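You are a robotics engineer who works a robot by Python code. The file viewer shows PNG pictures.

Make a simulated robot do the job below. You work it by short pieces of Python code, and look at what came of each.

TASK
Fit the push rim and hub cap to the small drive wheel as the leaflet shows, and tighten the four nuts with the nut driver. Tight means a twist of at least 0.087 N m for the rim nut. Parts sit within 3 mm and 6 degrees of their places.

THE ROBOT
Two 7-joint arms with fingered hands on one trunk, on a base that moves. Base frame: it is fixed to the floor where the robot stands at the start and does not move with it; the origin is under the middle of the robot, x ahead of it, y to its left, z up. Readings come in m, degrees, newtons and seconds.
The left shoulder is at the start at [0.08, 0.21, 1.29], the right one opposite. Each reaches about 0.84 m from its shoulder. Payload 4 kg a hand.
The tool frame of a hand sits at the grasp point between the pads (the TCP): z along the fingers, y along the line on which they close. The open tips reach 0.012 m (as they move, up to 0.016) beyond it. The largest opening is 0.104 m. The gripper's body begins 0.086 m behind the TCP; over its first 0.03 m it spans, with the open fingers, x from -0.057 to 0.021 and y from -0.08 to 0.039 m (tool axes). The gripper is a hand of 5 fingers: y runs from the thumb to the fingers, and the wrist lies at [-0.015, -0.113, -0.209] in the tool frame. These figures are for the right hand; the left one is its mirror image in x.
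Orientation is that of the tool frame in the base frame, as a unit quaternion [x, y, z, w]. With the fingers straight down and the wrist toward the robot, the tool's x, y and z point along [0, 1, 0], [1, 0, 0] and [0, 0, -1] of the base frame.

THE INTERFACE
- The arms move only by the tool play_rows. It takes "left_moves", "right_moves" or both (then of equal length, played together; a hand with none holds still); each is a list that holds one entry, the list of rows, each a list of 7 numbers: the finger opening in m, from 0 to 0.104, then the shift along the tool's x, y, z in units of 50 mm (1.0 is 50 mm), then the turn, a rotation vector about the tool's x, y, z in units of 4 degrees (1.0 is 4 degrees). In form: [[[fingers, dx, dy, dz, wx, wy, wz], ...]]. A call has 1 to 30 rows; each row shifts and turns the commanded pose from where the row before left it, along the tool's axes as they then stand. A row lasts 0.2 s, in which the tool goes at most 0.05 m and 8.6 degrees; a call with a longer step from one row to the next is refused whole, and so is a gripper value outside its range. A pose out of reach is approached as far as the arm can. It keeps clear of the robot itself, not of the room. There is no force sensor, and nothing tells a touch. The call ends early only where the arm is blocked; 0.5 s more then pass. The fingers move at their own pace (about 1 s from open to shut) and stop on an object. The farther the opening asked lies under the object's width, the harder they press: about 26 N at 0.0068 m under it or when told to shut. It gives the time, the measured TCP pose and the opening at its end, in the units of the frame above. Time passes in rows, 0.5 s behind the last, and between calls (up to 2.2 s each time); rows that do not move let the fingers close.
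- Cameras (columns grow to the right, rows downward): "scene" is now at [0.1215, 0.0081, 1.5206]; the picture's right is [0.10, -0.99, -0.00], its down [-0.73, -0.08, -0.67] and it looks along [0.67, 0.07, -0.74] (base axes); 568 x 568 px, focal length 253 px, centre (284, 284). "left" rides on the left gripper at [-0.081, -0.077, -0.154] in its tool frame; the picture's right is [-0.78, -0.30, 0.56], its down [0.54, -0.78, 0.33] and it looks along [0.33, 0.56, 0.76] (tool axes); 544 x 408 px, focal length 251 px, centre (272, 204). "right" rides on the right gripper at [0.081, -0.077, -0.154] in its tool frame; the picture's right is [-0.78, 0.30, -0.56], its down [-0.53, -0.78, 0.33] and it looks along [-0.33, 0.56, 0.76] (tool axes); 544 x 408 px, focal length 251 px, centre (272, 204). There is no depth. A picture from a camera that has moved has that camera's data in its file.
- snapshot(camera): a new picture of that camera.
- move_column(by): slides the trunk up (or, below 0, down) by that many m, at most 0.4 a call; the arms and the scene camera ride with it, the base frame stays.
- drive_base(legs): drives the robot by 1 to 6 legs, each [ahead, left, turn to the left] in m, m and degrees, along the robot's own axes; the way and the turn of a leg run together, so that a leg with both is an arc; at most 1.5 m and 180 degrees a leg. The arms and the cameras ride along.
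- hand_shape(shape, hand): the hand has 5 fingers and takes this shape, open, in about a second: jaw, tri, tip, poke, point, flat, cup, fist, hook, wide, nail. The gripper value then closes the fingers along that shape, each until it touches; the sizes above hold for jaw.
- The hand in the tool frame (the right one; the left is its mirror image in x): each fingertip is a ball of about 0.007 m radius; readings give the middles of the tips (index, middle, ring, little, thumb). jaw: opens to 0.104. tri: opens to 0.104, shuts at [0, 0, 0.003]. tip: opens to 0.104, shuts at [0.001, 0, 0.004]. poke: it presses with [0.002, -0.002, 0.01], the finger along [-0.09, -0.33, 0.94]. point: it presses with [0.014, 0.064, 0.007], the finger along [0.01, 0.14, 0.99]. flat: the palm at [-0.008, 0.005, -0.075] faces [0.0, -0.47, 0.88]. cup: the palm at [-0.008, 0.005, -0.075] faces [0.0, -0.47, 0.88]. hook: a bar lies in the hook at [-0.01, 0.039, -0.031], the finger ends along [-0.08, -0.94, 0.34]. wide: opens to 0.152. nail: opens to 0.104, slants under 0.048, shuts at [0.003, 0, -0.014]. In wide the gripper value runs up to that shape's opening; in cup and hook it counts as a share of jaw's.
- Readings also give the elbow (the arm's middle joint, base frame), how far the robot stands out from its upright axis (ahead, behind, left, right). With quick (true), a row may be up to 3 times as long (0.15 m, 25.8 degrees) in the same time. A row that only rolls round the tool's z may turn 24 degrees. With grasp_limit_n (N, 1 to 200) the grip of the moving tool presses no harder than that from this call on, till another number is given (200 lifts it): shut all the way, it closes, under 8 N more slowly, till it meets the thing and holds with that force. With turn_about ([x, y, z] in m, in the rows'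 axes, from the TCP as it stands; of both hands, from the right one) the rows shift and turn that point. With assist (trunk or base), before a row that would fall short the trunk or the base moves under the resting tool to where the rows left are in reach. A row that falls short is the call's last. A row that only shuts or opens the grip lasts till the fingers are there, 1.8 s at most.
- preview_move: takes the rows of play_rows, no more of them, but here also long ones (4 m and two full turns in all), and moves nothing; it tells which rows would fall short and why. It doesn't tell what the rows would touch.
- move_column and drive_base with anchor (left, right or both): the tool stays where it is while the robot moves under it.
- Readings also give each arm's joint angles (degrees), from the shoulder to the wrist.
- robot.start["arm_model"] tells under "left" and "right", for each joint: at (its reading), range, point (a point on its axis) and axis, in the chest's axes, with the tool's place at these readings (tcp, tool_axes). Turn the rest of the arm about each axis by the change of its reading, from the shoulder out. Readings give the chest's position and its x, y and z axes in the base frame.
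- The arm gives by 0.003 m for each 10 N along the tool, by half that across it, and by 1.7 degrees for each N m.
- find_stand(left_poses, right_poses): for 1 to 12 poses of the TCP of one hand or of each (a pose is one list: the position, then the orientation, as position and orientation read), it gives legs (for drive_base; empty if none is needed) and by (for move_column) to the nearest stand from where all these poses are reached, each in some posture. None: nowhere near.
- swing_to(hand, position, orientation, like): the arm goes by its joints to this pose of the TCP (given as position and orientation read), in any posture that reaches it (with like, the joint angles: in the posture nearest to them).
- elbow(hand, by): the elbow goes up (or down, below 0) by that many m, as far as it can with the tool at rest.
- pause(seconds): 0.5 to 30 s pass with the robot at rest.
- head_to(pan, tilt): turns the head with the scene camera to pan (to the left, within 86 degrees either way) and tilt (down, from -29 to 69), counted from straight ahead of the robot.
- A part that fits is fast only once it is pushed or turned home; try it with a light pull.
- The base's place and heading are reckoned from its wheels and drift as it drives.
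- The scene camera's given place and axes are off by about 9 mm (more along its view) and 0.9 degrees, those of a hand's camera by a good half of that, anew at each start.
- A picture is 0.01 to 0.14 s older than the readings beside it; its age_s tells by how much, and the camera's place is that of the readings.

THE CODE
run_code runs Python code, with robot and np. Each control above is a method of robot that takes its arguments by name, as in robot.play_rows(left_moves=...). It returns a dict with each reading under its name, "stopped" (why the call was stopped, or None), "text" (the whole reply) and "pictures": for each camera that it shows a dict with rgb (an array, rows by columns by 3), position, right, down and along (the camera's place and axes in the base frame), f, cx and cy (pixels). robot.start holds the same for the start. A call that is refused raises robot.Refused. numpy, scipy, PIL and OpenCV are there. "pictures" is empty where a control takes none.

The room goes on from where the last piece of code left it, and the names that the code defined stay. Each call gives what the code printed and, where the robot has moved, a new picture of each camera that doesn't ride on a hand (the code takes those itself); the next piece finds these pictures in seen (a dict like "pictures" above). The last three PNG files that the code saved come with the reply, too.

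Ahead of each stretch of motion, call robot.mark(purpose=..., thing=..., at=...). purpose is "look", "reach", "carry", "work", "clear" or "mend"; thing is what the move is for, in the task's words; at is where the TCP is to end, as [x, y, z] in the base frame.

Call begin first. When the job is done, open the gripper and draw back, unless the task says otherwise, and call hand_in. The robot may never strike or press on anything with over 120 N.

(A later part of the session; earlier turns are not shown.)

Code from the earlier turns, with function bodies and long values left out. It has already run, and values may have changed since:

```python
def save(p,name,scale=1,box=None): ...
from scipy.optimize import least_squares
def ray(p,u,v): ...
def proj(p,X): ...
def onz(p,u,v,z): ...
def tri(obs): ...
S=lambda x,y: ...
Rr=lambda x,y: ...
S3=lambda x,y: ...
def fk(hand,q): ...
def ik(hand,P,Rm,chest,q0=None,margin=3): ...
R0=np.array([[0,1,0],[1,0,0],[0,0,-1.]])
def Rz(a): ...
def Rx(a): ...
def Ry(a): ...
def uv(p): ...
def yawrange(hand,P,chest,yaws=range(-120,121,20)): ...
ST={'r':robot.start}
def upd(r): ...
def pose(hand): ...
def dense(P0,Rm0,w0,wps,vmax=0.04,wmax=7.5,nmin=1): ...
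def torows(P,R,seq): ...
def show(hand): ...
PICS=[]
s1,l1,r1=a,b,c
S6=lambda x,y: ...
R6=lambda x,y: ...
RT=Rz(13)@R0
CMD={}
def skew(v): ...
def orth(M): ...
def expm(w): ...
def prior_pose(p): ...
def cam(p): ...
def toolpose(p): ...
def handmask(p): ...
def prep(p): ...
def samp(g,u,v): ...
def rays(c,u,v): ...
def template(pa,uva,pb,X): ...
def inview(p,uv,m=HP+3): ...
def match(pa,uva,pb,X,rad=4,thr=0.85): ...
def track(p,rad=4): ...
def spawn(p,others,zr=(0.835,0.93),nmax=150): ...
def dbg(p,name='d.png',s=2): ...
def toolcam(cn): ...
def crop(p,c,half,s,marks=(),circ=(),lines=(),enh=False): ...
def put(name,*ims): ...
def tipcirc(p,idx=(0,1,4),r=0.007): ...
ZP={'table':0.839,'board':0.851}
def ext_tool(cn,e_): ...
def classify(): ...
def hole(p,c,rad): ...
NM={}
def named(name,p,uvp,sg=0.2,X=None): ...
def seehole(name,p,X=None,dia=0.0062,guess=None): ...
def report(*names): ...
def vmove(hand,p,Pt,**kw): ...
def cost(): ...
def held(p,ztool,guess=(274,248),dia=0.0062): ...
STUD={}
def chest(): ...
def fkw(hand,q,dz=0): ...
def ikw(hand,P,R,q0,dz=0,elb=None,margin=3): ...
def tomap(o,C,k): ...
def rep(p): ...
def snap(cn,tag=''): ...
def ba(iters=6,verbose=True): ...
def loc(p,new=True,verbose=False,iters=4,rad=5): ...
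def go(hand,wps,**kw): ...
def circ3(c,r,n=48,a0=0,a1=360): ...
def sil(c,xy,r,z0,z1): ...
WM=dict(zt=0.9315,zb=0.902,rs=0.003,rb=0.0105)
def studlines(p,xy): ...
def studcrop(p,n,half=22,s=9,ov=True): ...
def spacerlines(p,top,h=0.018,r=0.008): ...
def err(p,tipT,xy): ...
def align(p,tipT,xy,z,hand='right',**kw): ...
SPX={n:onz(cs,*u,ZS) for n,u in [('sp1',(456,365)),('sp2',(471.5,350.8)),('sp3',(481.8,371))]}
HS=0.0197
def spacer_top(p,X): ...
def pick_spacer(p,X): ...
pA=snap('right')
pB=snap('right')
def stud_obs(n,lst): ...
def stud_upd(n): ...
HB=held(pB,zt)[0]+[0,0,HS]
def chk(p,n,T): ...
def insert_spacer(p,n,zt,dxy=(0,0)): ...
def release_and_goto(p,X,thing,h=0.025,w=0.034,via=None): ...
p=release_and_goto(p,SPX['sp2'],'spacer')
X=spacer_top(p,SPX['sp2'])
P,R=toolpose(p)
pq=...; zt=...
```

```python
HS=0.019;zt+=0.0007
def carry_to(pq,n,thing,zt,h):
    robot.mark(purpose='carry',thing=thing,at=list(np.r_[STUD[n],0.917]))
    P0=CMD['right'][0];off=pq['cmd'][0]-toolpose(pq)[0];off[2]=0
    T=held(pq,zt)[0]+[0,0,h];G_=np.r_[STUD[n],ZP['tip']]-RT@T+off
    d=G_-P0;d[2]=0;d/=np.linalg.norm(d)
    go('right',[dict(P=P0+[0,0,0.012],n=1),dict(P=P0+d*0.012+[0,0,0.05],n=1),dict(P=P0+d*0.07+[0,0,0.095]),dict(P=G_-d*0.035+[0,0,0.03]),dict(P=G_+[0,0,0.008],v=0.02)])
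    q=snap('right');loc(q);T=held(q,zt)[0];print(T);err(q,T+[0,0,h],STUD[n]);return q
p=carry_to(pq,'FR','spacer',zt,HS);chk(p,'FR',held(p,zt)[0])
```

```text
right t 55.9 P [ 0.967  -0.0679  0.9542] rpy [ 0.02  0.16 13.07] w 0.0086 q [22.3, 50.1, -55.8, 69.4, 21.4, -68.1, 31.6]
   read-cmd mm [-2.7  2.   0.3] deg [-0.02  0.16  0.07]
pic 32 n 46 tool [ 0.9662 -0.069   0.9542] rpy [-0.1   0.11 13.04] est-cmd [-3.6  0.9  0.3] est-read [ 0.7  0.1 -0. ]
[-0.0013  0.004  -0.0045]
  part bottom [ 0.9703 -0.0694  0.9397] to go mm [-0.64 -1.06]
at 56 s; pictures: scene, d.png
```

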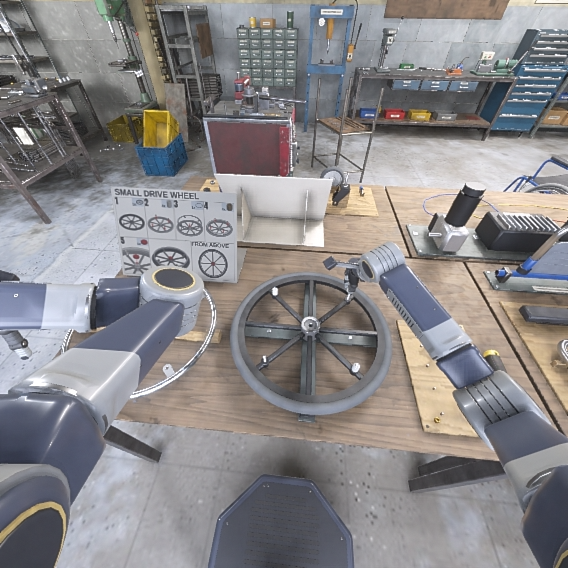

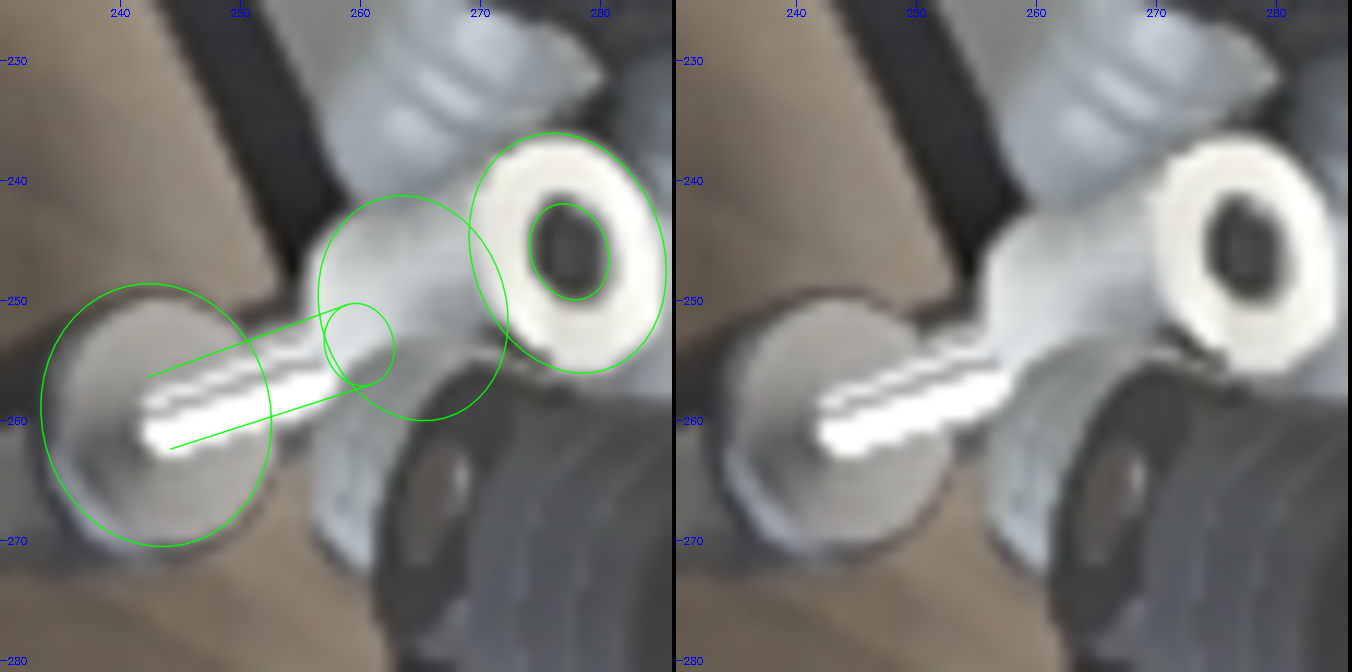

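```python
stud_obs('FR',[(p,(243.1,260.4),None)]);ba(verbose=False);stud_upd('FR')
def align(p,tipT,xy,z,hand='right',axis=None,**kw):
    P,R=toolpose(p);Rc=CMD[hand][1];Rn=R
    if axis is not None:
        a=R@axis/np.linalg.norm(axis);w=np.cross(a,[0,0,-1.]);Q=expm(w);Rn=Q@R;kw['R']=Q@Rc
    return dict(P=CMD[hand][0]+np.r_[xy,z]-(P+Rn@tipT),**kw)
T0=held(p,zt)[0];AX=np.array([0.00068,-0.0009,HS]);HB=T0+AX
r=go('right',[align(p,HB,STUD['FR'],ZP['tip']+0.002,axis=AX,n=2)])
p=snap('right');loc(p,new=False);print(held(p,zt));e=err(p,HB,STUD['FR'])
def chk2(p,n,T,B):
    tc=toolcam('right')
    put('d.png',crop(p,(260,252),28,12,lines=studlines(p,STUD[n])+[proj(tc,circ3(T,0.008)),proj(tc,circ3(B,0.008))]),crop(p,(260,252),28,12))
chk2(p,'FR',T0,HB)
```

```text
bFR [ 0.9696 -0.0705  0.9014] {4: [0.17, 0.15], 5: [-0.19, 0.22], 15: [-0.3, 0.12], 16: [-0.35, 0.24], 32: [0.53, -1.0]}
tFR [ 0.9696 -0.0707  0.9315] {4: [0.23, -0.32], 5: [-0.11, -0.11], 15: [-0.04, 0.08], 16: [0.03, 0.33]}
right t 56.6 P [ 0.9669 -0.0701  0.9469] rpy [-1.94 -2.71 13.12] w 0.0086 q [23.0, 48.1, -57.4, 71.0, 16.9, -66.1, 33.2]
   read-cmd mm [-2.4  1.1 -0.5] deg [-0.01  0.12  0.07]
pic 33 n 90 tool [ 0.9665 -0.0703  0.9478] rpy [-1.9  -2.65 13.06] est-cmd [-2.8  0.9  0.4] est-read [1.1 1.  0.9]
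(array([-0.0013,  0.0039, -0.0045]), array([277.4528, 246.0675]))
  part bottom [ 0.9704 -0.0706  0.9335] to go mm [-0.72 -0.07]
at 57 s; pictures: scene, d.png
```

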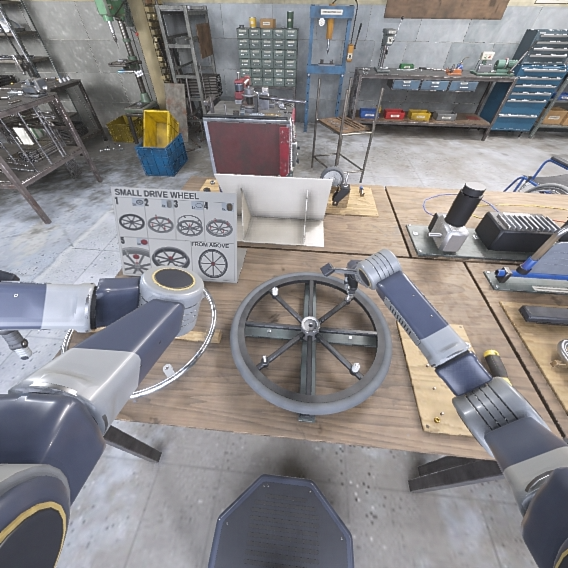

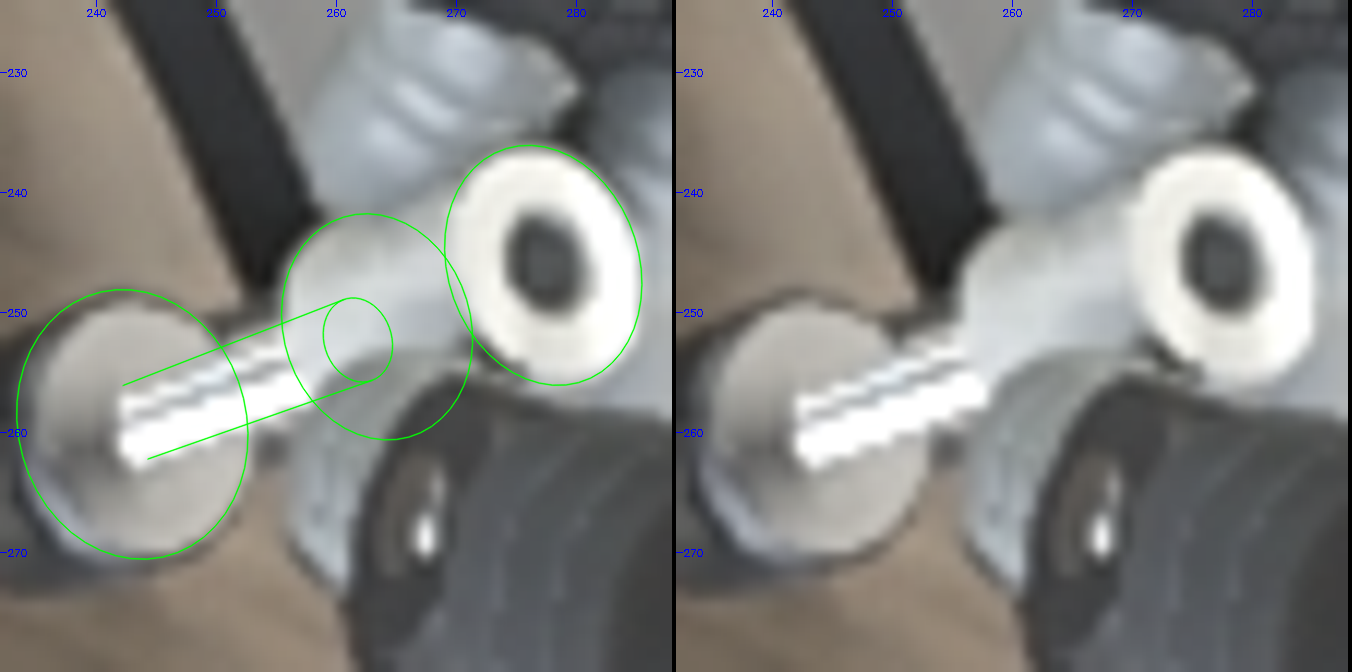

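```python
xy=onz(cam(p),242.9,260.0,ZP['boss']+0.0003)[:2];print(xy-STUD['FR'])
def insert_spacer(p,n,zt,xy,AX):
    T0=held(p,zt)[0];HB=T0+AX
    go('right',[align(p,HB,xy,ZP['tip']+0.001,n=1),align(p,HB,xy,ZP['tip']-0.004,n=2)],quiet=True)
    q=snap('right');loc(q,new=False);T=held(q,zt)[0];e=err(q,HB,xy);print('shift in grip',np.round((T-T0)*1000,1))
    if np.linalg.norm(T-T0)>0.0009 or e[2]>ZP['tip']-0.0025: chk2(q,n,T,T+AX);print('NOT IN');return q
    go('right',[align(q,HB,xy,ZP['boss']-0.0002,n=5)],quiet=True)
    q=snap('right');loc(q,new=False);err(q,HB,xy);chk2(q,n,T,T+AX);return q
p=insert_spacer(p,'FR',zt,xy,AX)
```

```text
[-0.001  -0.0001]
pic 34 n 85 tool [ 0.9652 -0.0715  0.9434] rpy [-1.95 -2.73 13.06] est-cmd [-2.3 -0.1  2.1] est-read [-0.1  0.7 -0.4]
  part bottom [ 0.9691 -0.0717  0.9291] to go mm [-0.46  1.05]
shift in grip [ 0.5 -0.4  0. ]
NOT IN
at 58 s; pictures: scene, d.png
```

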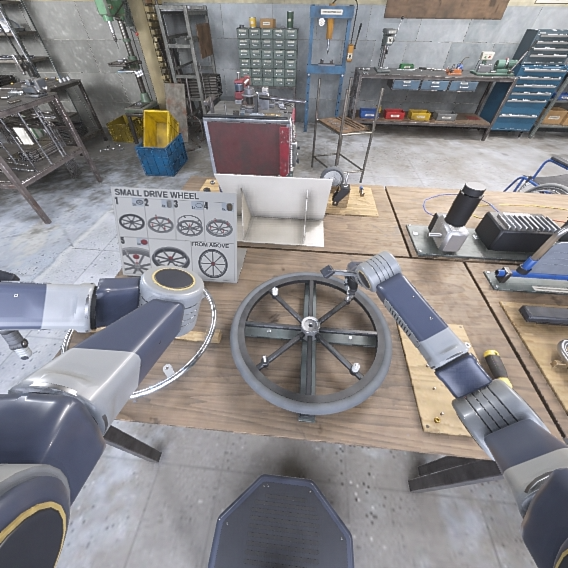

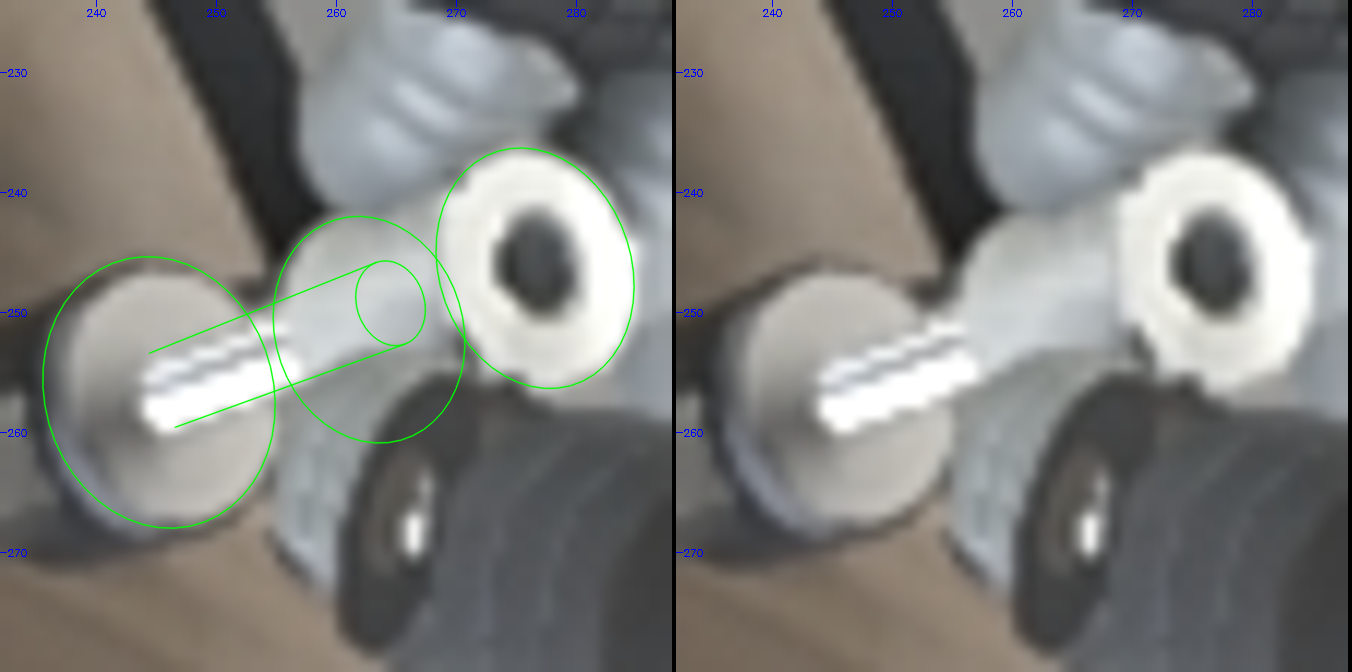

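```python
r=go('right',[align(p,HB,xy,0.926,n=1),align(p,HB,xy,0.918,n=2)],quiet=True)
q=snap('right');loc(q,new=False);T=held(q,zt)[0];err(q,HB,xy);print(np.round((T-T0)*1000,1))
if np.linalg.norm(T-T0)<0.0015:
    go('right',[align(q,HB,xy,ZP['boss']-0.0002,n=3)],quiet=True)
    q=snap('right');loc(q,new=False);err(q,HB,xy)
p=q;chk2(p,'FR',T0,HB)
```

```text
pic 35 n 77 tool [ 0.9648 -0.071   0.9321] rpy [-2.   -2.77 13.02] est-cmd [-2.2 -0.7  1.9] est-read [0.2 0.2 0.5]
  part bottom [ 0.9687 -0.0712  0.9178] to go mm [-0.09  0.56]
[-0.6  0.6  0. ]
pic 36 n 59 tool [ 0.9651 -0.0711  0.9152] rpy [-1.98 -2.79 12.97] est-cmd [-1.9 -1.3  2.3] est-read [ 1.4 -0.2 -1. ]
  part bottom [ 0.969  -0.0713  0.901 ] to go mm [-0.39  0.63]
at 60 s; pictures: scene, d.png
```

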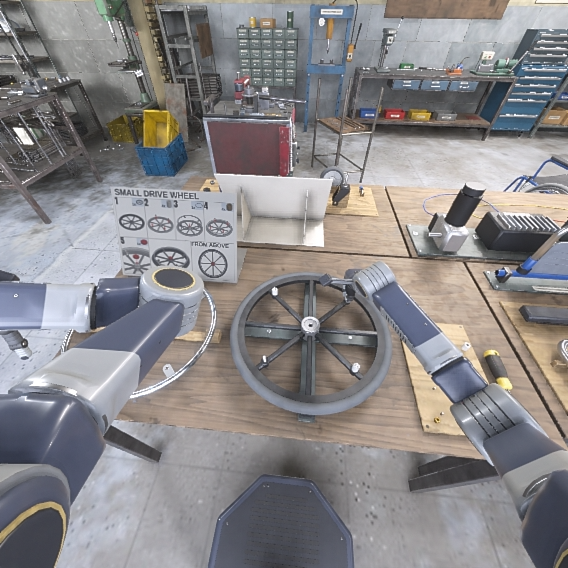

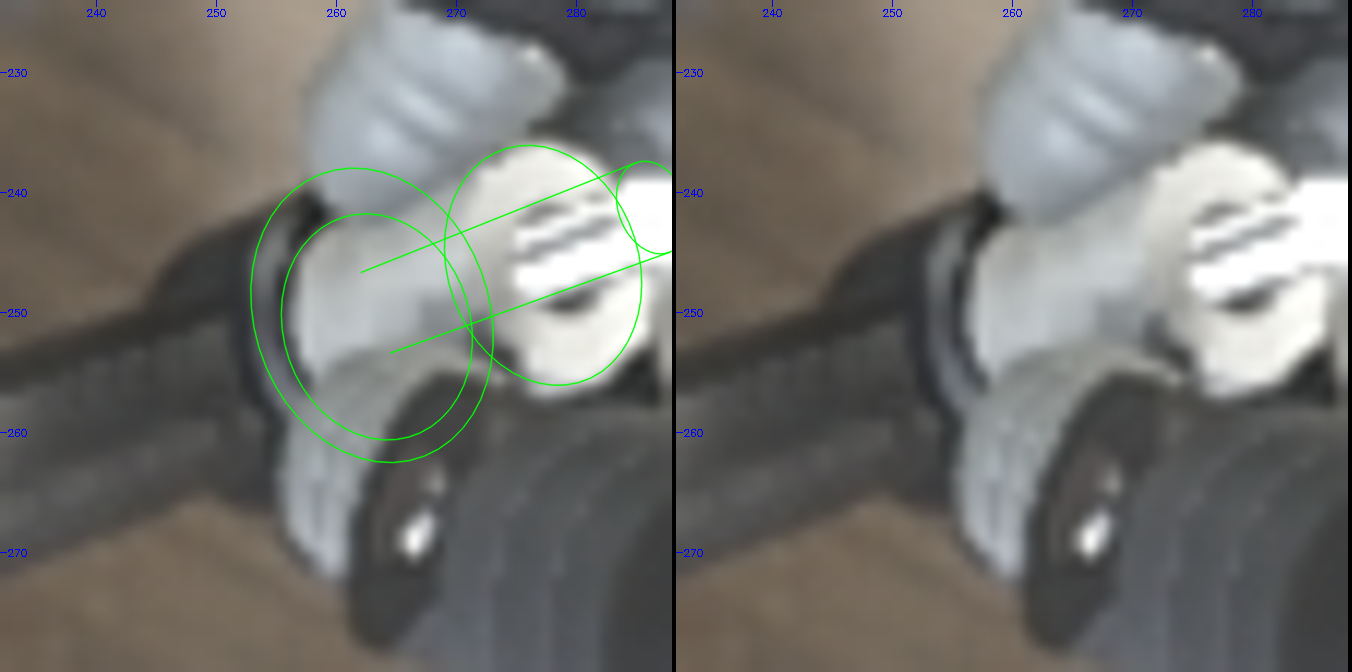

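```python
def release_and_goto(p,X,thing,h=0.025,w=0.034,R=None,thing0=None):
    R=RT if R is None else R
    P0=CMD['right'][0];off=p['cmd'][0]-toolpose(p)[0];off[2]=-0.0005
    robot.mark(purpose='clear',thing=thing0 or thing,at=list(P0+[0,0,0.035]))
    go('right',[dict(w=w,n=1)],quiet=True)
    robot.mark(purpose='reach',thing=thing,at=list(X))
    d=X-P0;d[2]=0;d/=np.linalg.norm(d)
    go('right',[dict(P=P0+[0,0,0.035],n=2),dict(P=P0+d*0.04+[0,0,0.055],n=1),dict(P=np.r_[(X+off-d*0.05)[:2],0.955],R=R),dict(P=X+off+[0,0,h],v=0.03)])
    q=snap('right');loc(q);return q
p=release_and_goto(p,SPX['sp3'],'spacer');X=spacer_top(p,SPX['sp3']);P,R=toolpose(p);print(X,R.T@(X-P));dbg(p,'f.png')
if np.linalg.norm(X-SPX['sp3'])<0.004: pq,zt=pick_spacer(p,X)
```

```text
right t 64.8 P [ 0.9316 -0.4145  0.908 ] rpy [-0.14  0.18 13.07] w 0.0338 q [69.0, 41.2, -53.0, 70.4, 45.1, -62.2, -22.4]
   read-cmd mm [-0.3  1.   2.2] deg [-0.18  0.14  0.07]
pic 37 n 180 tool [ 0.9294 -0.4148  0.9069] rpy [-0.18  0.03 13.13] est-cmd [-2.5  0.6  1.1] est-read [-0.2  1.  -1.1]
[ 0.9305 -0.4174  0.8806] [-0.0027  0.0005  0.0263]
pic 38 n 207 tool [ 0.9295 -0.4184  0.8786] rpy [-0.13  0.07 13.12] est-cmd [-2.5 -0.1  2.4] est-read [ 0.7 -0.   0.9]
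in tool [ 0.0007  0.0015 -0.0019]
right t 67.3 P [ 0.9307 -0.4174  0.8776] rpy [-0.14  0.18 13.07] w 0.0084 q [69.1, 40.2, -54.4, 66.3, 46.2, -57.7, -25.1]
   read-cmd mm [-1.3  0.9  1.4] deg [-0.18  0.14  0.07]
pic 39 n 206 tool [ 0.9295 -0.4185  0.8786] rpy [-0.2   0.07 13.12] est-cmd [-2.5 -0.2  2.5] est-read [ 0.7 -0.   1. ]
held [-0.0003  0.0004 -0.0019]
at 67 s; pictures: scene, f.png, d.png
```

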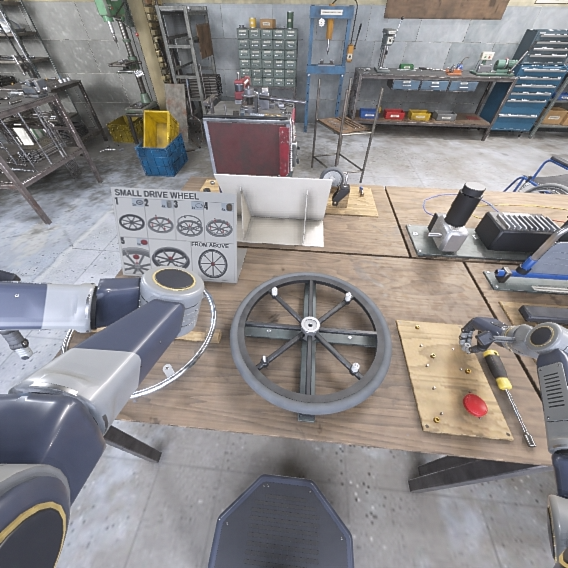

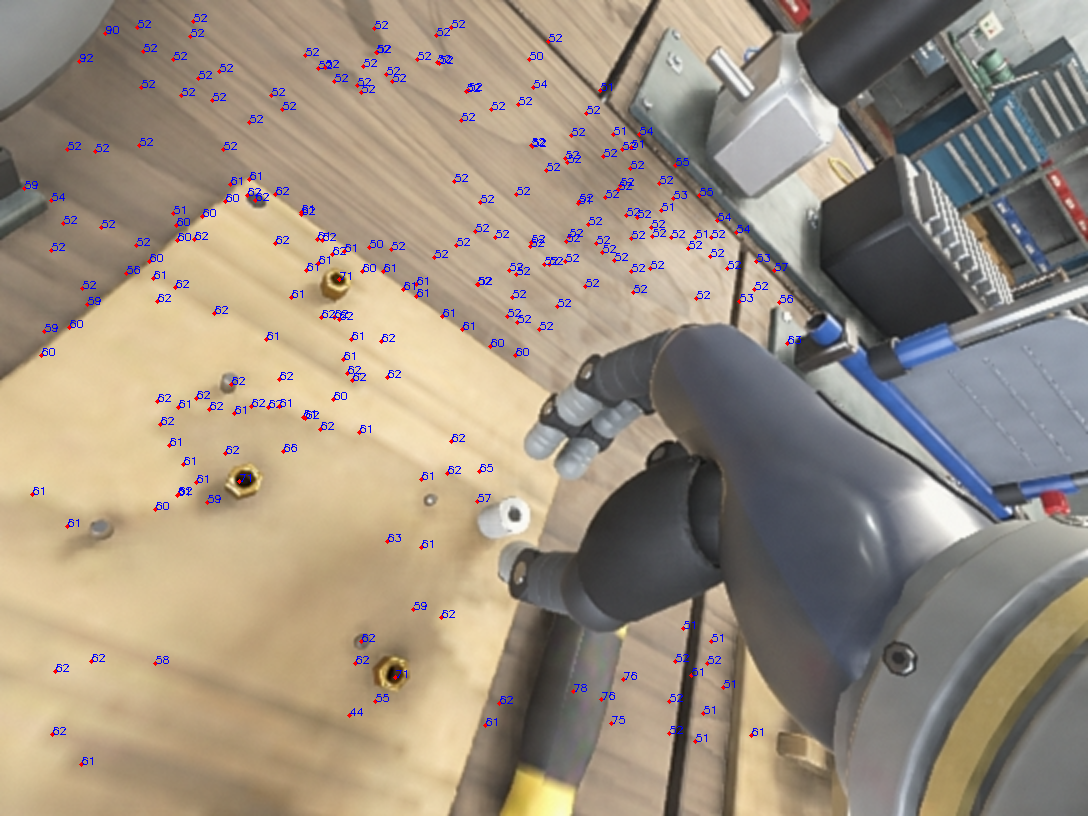

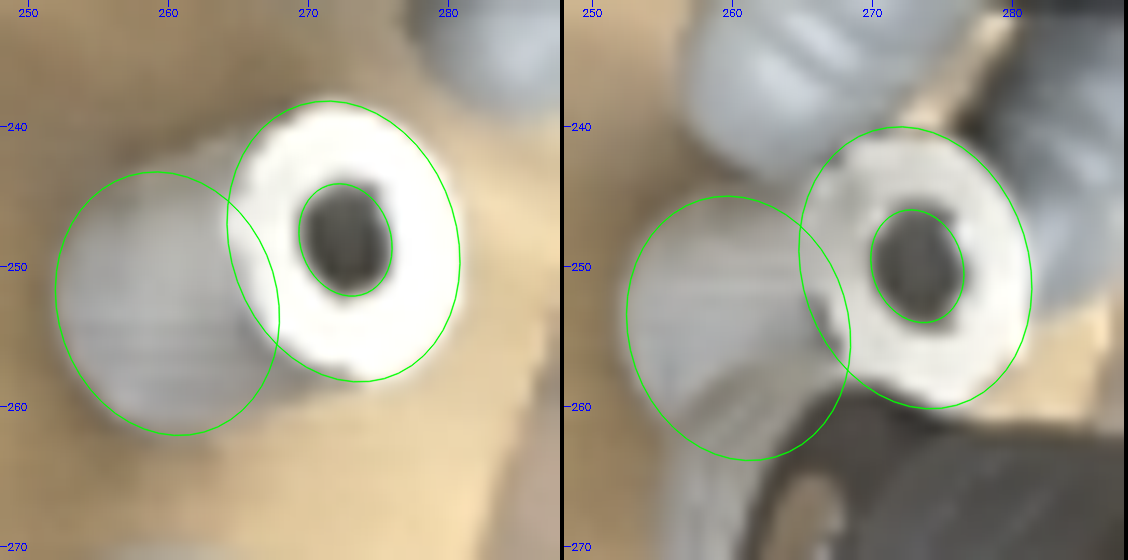

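```python
STUD['NL']=STUD['NR']+STUD['FL']-STUD['FR'];print(STUD)
P0=CMD['right'][0];G_=np.r_[STUD['NL'],0.95];d=G_-P0;d[2]=0;d/=np.linalg.norm(d)
go('right',[dict(P=P0+[0,0,0.012],n=1),dict(P=P0+d*0.012+[0,0,0.05],n=1),dict(P=P0+d*0.07+[0,0,0.095]),dict(P=G_-d*0.035+[0,0,0.03]),dict(P=G_+[0,0,0.008],v=0.02),dict(P=G_-[0,0,0.035])],preview=True)
print(ST['r']['left_elbow'],fkw('left',ST['r']['left_joint angles'])[2])
```

```text
{'FR': array([ 0.9696, -0.0706]), 'NR': array([ 0.7458, -0.1244]), 'NL': array([0.6908, 0.0983]), 'FL': array([0.9147, 0.1521])}
21 every row is in reach
right fingertips at the last pose, as now bent (base frame): [[0.697, 0.109, 0.911], [0.701, 0.092, 0.911], [0.687, 0.072, 0.974], [0.689, 0.061, 0.98], [0.676, 0.095, 0.913]]
[0.6111, 0.2118, 1.1945] [[0.3386 0.1439 1.3679]
 [0.3385 0.1439 1.2979]
 [0.4195 0.1705 1.2689]
 [0.6123 0.214  1.1952]
 [0.5443 0.2702 1.2379]
 [0.4309 0.4178 1.3216]
 [0.4616 0.4468 1.2657]]
at 67 s; pictures: scene
```

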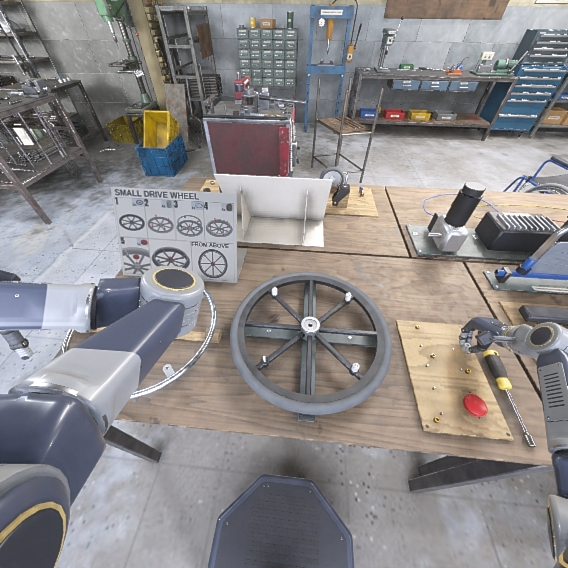

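```python
prep(l1);l1['est']=prior_pose(l1)
put('d.png',*[crop(l1,c,18,8) for c in[(483,138),(320,166),(313,299),(515,329)]])
s3=snap('scene');put('e.png',crop(s1,(130,370),(90,70),6));save(l1,'f.png',2)
def fitrim(obs,z0=0.87):
    def f(x):
        out=[]
        for c,k,u in obs:
            a=x[3]+k*np.pi/2;out+=list(proj(c,[x[0]+0.1625*np.cos(a),x[1]+0.1625*np.sin(a),x[2]])-u)
        return out
    s=least_squares(f,[0.7,0.5,z0,np.radians(-32)]);return s.x,np.round(s.fun,2)
cl=cam(l1);x,res=fitrim([(cl,0,(483.5,138.5)),(cl,1,(320.5,166.5)),(cl,2,(313,299)),(cl,3,(515,329.5))]);print(x,np.degrees(x[3]),res)
print([np.linalg.norm(v-np.mean(list(STUD.values()),0)) for v in STUD.values()],np.mean(list(STUD.values()),0))
```

```text
[ 0.6914  0.4802  0.8763 -0.5486] -31.43037062021363 [ 0.   -0.27  0.93  0.41 -0.79  0.41  0.   -0.29]
[np.float64(0.16298608502393228), np.float64(0.16199585622675905), np.float64(0.16298608502393208), np.float64(0.16199585622675916)] [0.8302 0.0138]
at 67 s; pictures: d.png, e.png, f.png
```

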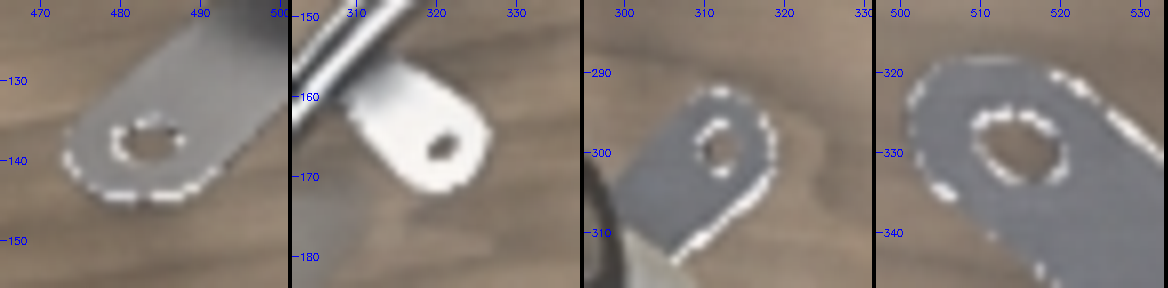

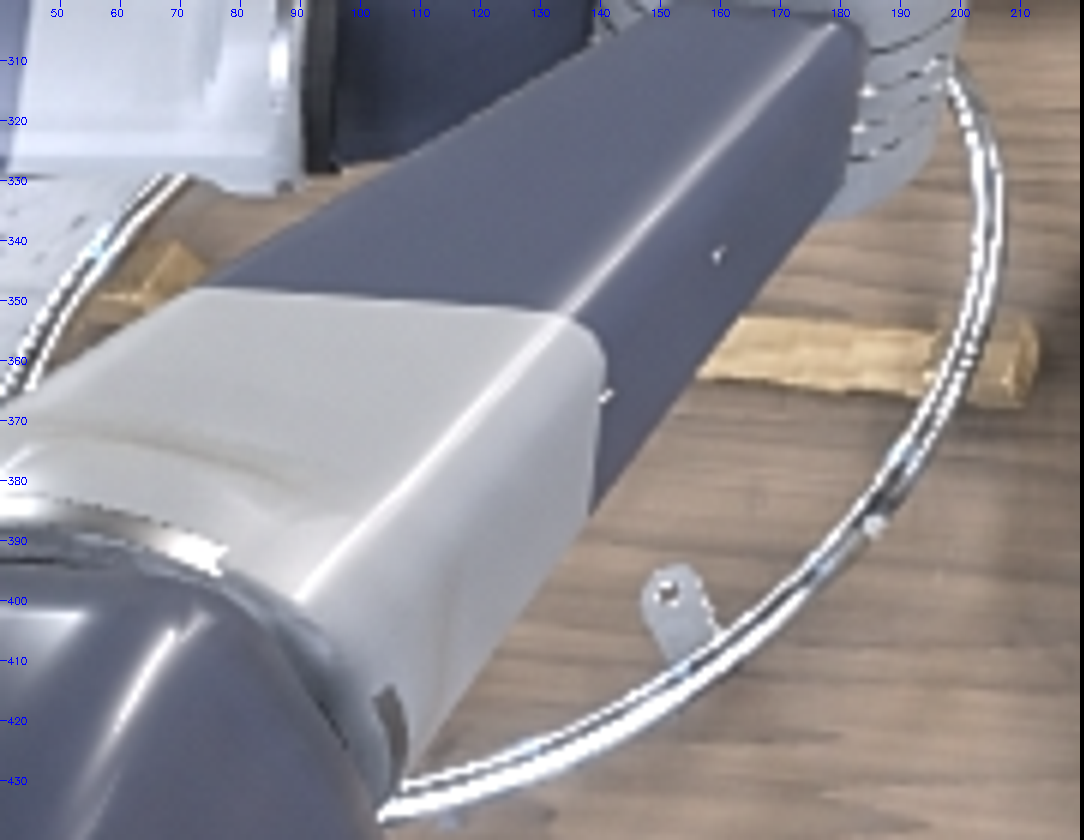

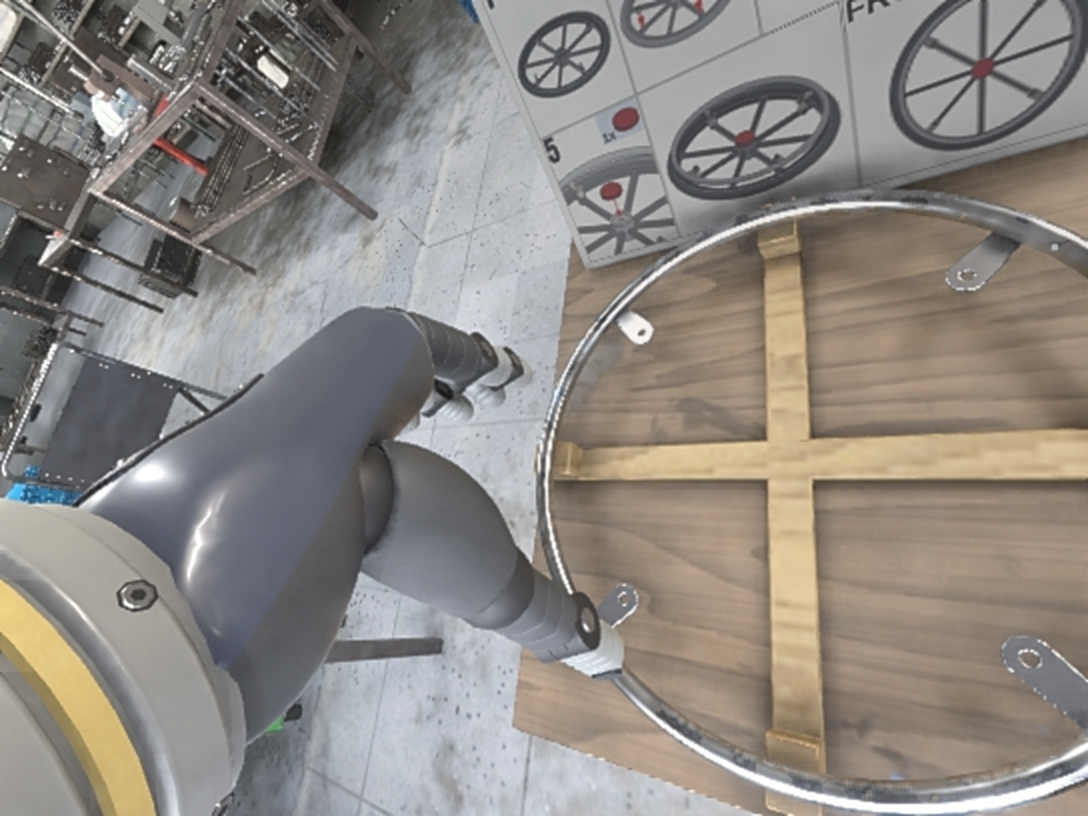

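```python
def carry_to(pq,n,thing,zt,h,R=None,mid=None,clear=0.008):
    R=RT if R is None else R
    robot.mark(purpose='carry',thing=thing,at=list(np.r_[STUD[n],0.917]))
    P0=CMD['right'][0];off=pq['cmd'][0]-toolpose(pq)[0];off[2]=-0.0005
    T=held(pq,zt)[0]+[0,0,h];G_=np.r_[STUD[n],ZP['tip']]-R@T+off
    d=G_-P0;d[2]=0;d/=np.linalg.norm(d)
    wp=[dict(P=P0+[0,0,0.012],n=1),dict(P=P0+d*0.012+[0,0,0.05],n=1),dict(P=P0+d*0.07+[0,0,0.095]),dict(P=G_-d*(mid or 0.035)+[0,0,0.035],R=R)]
    wp2=[dict(P=G_+[0,0,clear],v=0.02)];qa=None
    if mid:
        go('right',wp);qa=snap('right');loc(qa);go('right',wp2)
    else: go('right',wp+wp2)
    q=snap('right');loc(q,verbose=True);T=held(q,zt)[0];print(T);err(q,T+[0,0,h],STUD[n]);return q,qa
p,pA=carry_to(pq,'NL','spacer',zt,HS,R=Rz(58)@R0,mid=0.07);chk(p,'NL',held(p,zt)[0]);put('e.png',studcrop(pA,'NL',20,10),studcrop(pA,'NL',20,10,False));dbg(p,'f.png')
```

```text
right t 71.4 P [0.7203 0.0343 0.9825] rpy [-0.03  0.11 58.2 ] w 0.007 q [26.8, 35.8, -70.3, 107.0, 29.8, -79.0, 11.5]
   read-cmd mm [-2.  -0.5 -0.4] deg [-0.11  0.03  0.2 ]
pic 41 n 52 tool [0.7189 0.0354 0.982 ] rpy [-0.04  0.23 58.01] est-cmd [-3.4  0.6 -0.8] est-read [-0.2  1.8 -0.5]
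right t 72.8 P [0.6916 0.0984 0.9556] rpy [-0.03  0.11 58.2 ] w 0.007 q [12.5, 36.7, -70.5, 99.3, 22.7, -74.7, 21.9]
   read-cmd mm [-1.3  0.  -0.3] deg [-0.11  0.03  0.2 ]
pts 1012 obs 6612 median px 0.236 out 21 {'table': 0.852, 'board': 0.8618, 'boss': 0.9011, 'tip': 0.9317} stand [-0.0013 -0.0008 -0.0016]
right [  0.2  -1.5 -12.9] [ 0.36  0.19 -0.41] sd [0.6 0.6 0.5] [0.04 0.04 0.05]
scene [-2.2  4.1 12.4] [ 0.21  0.6  -0.04] sd [1.1 1.1 1. ] [0.1  0.11 0.1 ]
pic 42 n 28 tool [0.6903 0.0999 0.9552] rpy [-0.09  0.31 58.  ] est-cmd [-2.6  1.5 -0.7] est-read [-0.2  2.1 -0.4]
[-0.0015  0.0008 -0.0019]
  part bottom [0.6919 0.0997 0.938 ] to go mm [-1.09 -1.39]
at 73 s; pictures: scene, d.png, e.png, f.png
```

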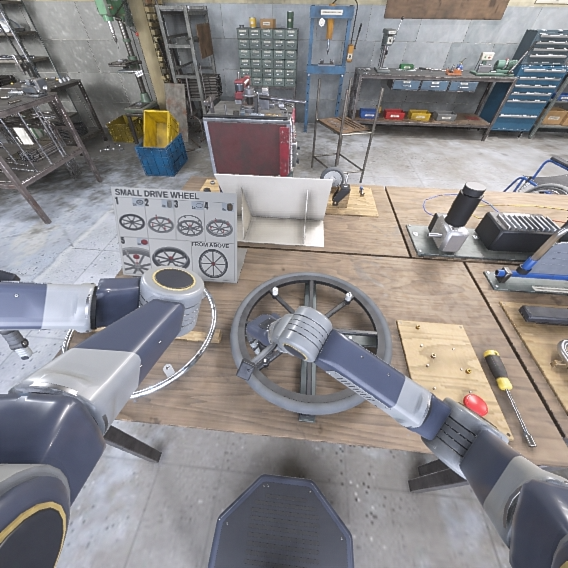

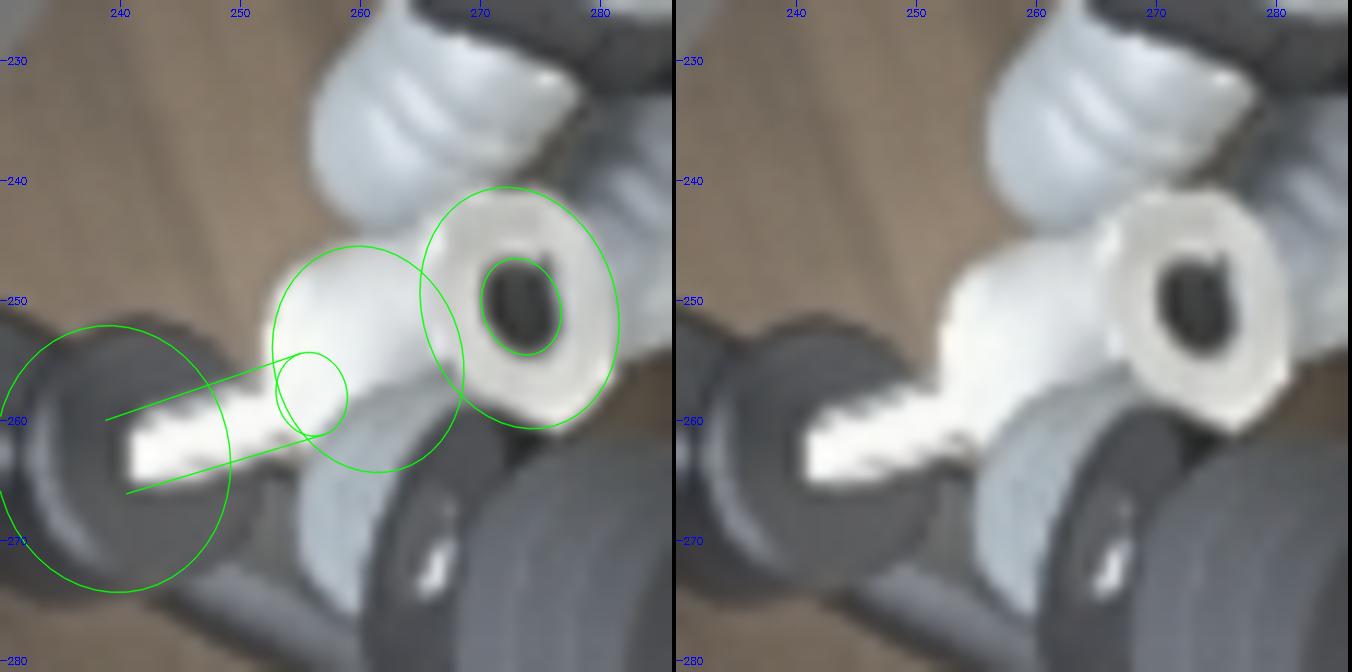

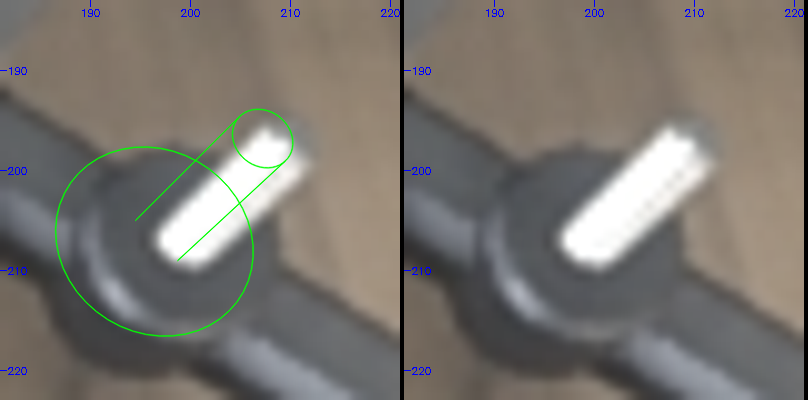

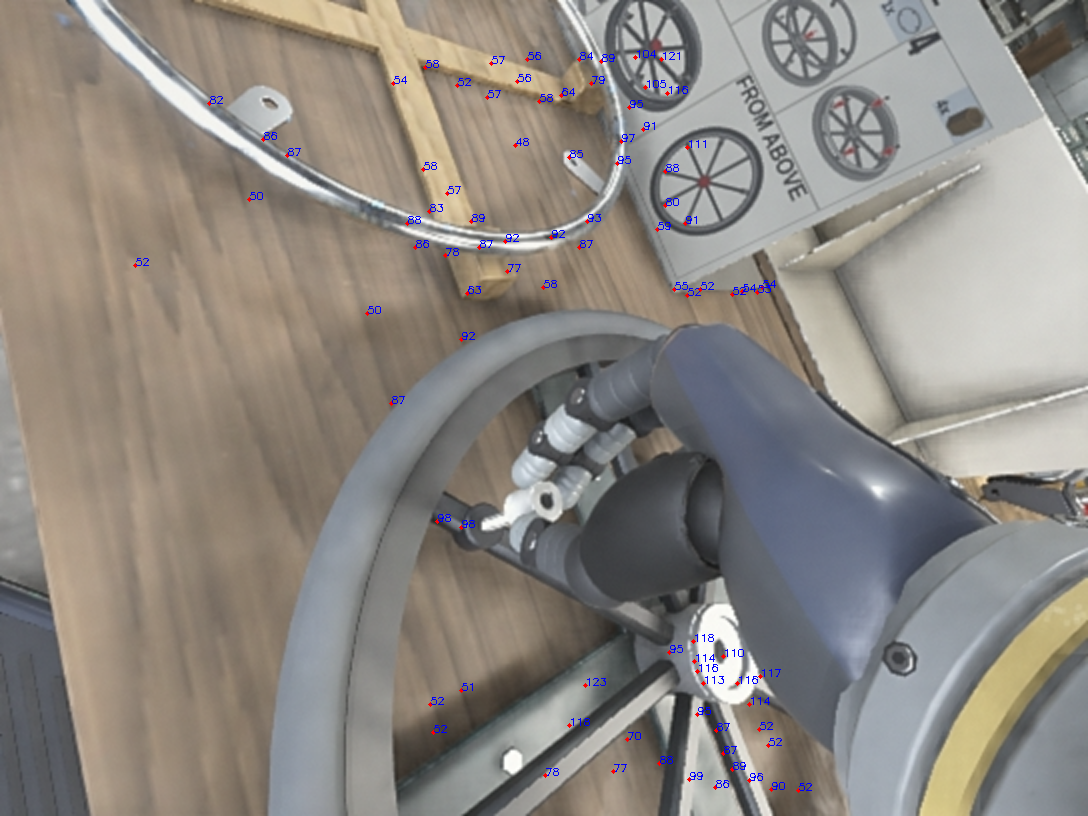

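```python
stud_obs('NL',[(pA,(198.9,206.8),(209.6,197.2)),(p,(241.7,262.6),None)]);ba();stud_upd('NL')
print(onz(cam(s1),258.3,387.8,ZP['tip']),onz(cam(s1),259.5,392,ZP['boss']))
xy=onz(cam(p),241.7,262.6,ZP['boss'])[:2];print(xy)
T0=held(p,zt)[0];AX=np.array([0.0003,-0.0001,HS]);HB=T0+AX;err(p,HB,xy)
r=go('right',[align(p,HB,xy,ZP['tip']+0.002,n=2)])
p=snap('right');loc(p,new=False);print(held(p,zt));e=err(p,HB,xy);chk2(p,'NL',T0,HB)
```

```text
pts 1008 obs 6599 median px 0.228 out 30 {'table': 0.8518, 'board': 0.8617, 'boss': 0.9012, 'tip': 0.9316} stand [-0.0013 -0.0008 -0.0015]
right [  0.1  -1.4 -13. ] [ 0.35  0.19 -0.41] sd [0.6 0.6 0.5] [0.04 0.04 0.05]
scene [-2.3  4.2 12.4] [ 0.21  0.6  -0.04] sd [1.1 1.1 1. ] [0.1  0.11 0.1 ]
bNL [0.6928 0.0984 0.9012] {41: [-0.12, 0.19], 42: [0.09, -0.15]}
tNL [0.693  0.0981 0.9316] {41: [0.0, 0.0]}
[0.6903 0.0976 0.9316] [0.692  0.0975 0.9012]
[0.6928 0.0983]
  part bottom [0.6914 0.0995 0.9381] to go mm [ 1.35 -1.2 ]
right t 73.5 P [0.693  0.097  0.9515] rpy [-0.03  0.11 58.2 ] w 0.007 q [13.3, 36.0, -70.9, 99.0, 22.6, -73.9, 21.1]
   read-cmd mm [-1.2 -0.2  0.2] deg [-0.11  0.03  0.2 ]
pic 43 n 91 tool [0.6919 0.0973 0.9507] rpy [-0.09  0.23 58.13] est-cmd [-2.4  0.1 -0.7] est-read [-0.   0.9 -0.8]
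(array([-0.0015,  0.0008, -0.0019]), array([273.479 , 250.5325]))
  part bottom [0.6931 0.0971 0.9335] to go mm [-0.33  1.17]
at 74 s; pictures: scene, d.png
```

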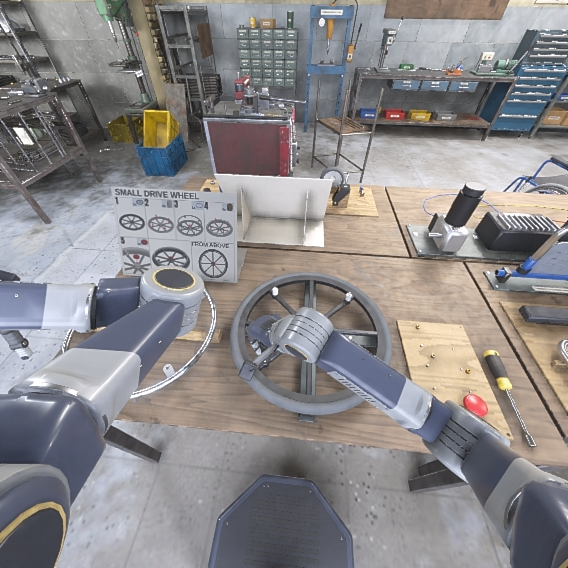

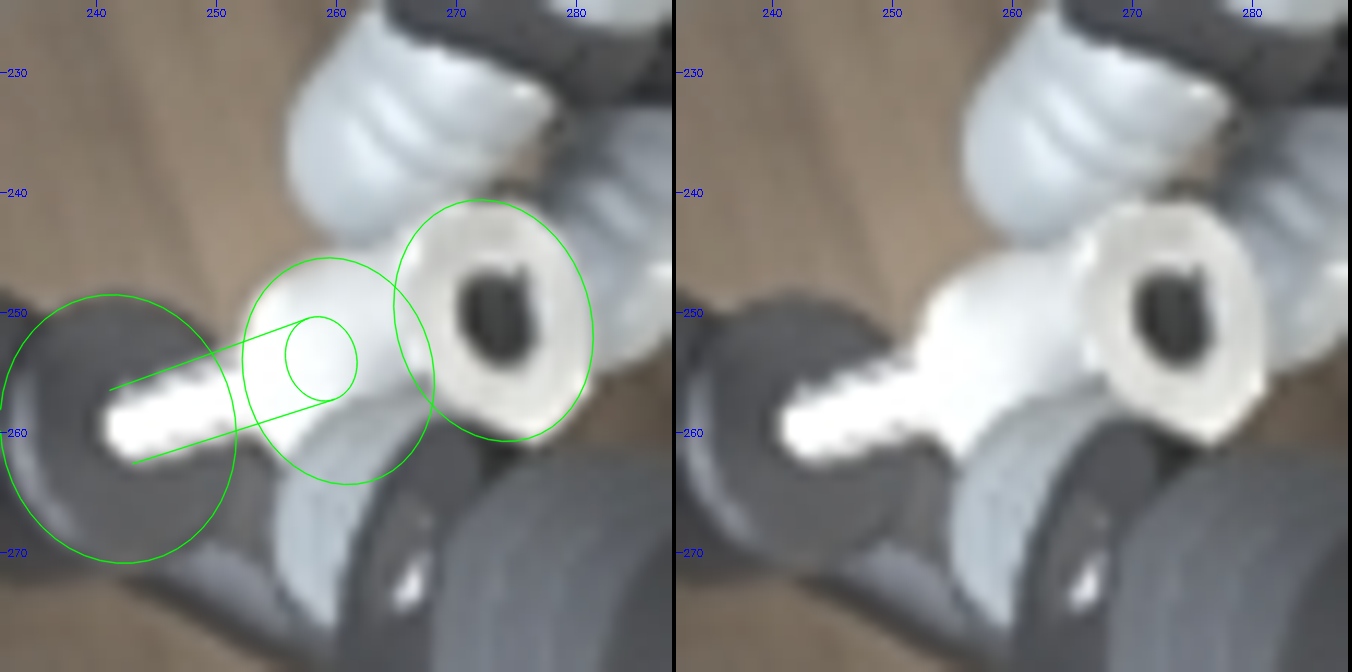

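```python
p=insert_spacer(p,'NL',zt,xy,AX)
```

```text
pic 44 n 89 tool [0.6913 0.0983 0.9468] rpy [-0.11  0.12 58.07] est-cmd [-2.4 -0.   1.3] est-read [ 0.6 -0.3 -0.4]
  part bottom [0.6928 0.0982 0.9297] to go mm [-0.   0.1]
shift in grip [0.2 0.2 0. ]
NOT IN
at 74 s; pictures: scene, d.png
```

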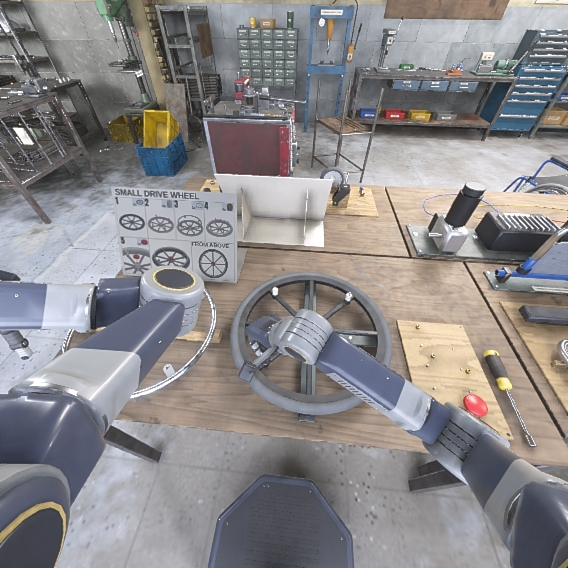

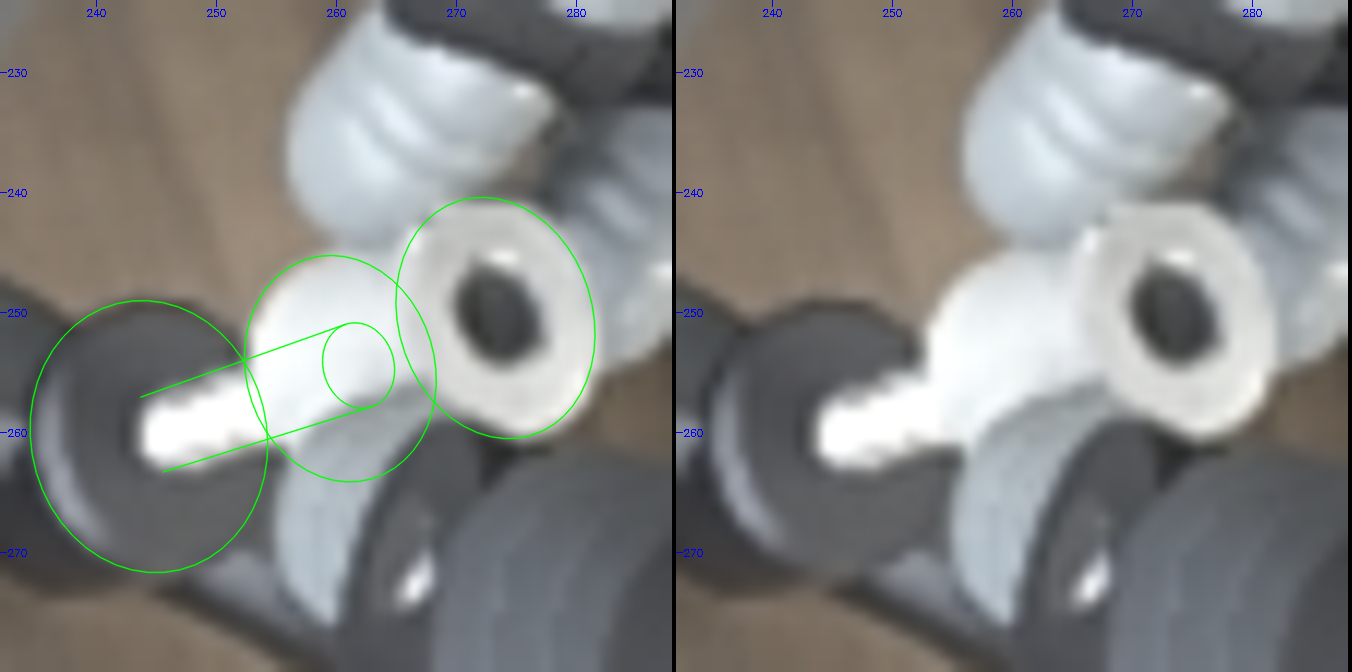

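```python
r=go('right',[align(p,HB,xy,0.9245,n=2)],quiet=True)
q=snap('right');loc(q,new=False);T=held(q,zt)[0];e=err(q,HB,xy);print(np.round((T-T0)*1000,1))
if np.linalg.norm(T-T0)<0.0012 and e[2]<0.927:
    go('right',[align(q,HB,xy,ZP['boss']-0.0002,n=4)],quiet=True)
    q=snap('right');loc(q,new=False);err(q,HB,xy)
p=q;chk2(p,'NL',T0,HB)
```

```text
pic 45 n 85 tool [0.6919 0.0985 0.9404] rpy [-0.17  0.25 58.01] est-cmd [-2.   0.   0.1] est-read [ 1.3  0.6 -0.4]
  part bottom [0.6931 0.0983 0.9233] to go mm [-0.36 -0.01]
[-0.   0.4  0. ]
pic 46 n 70 tool [0.6915 0.0981 0.9199] rpy [-0.16  0.1  57.95] est-cmd [-2.1 -0.4  1.9] est-read [-1.1 -0.6 -1.3]
  part bottom [0.6928 0.0979 0.9028] to go mm [0.01 0.34]
at 76 s; pictures: scene, d.png
```

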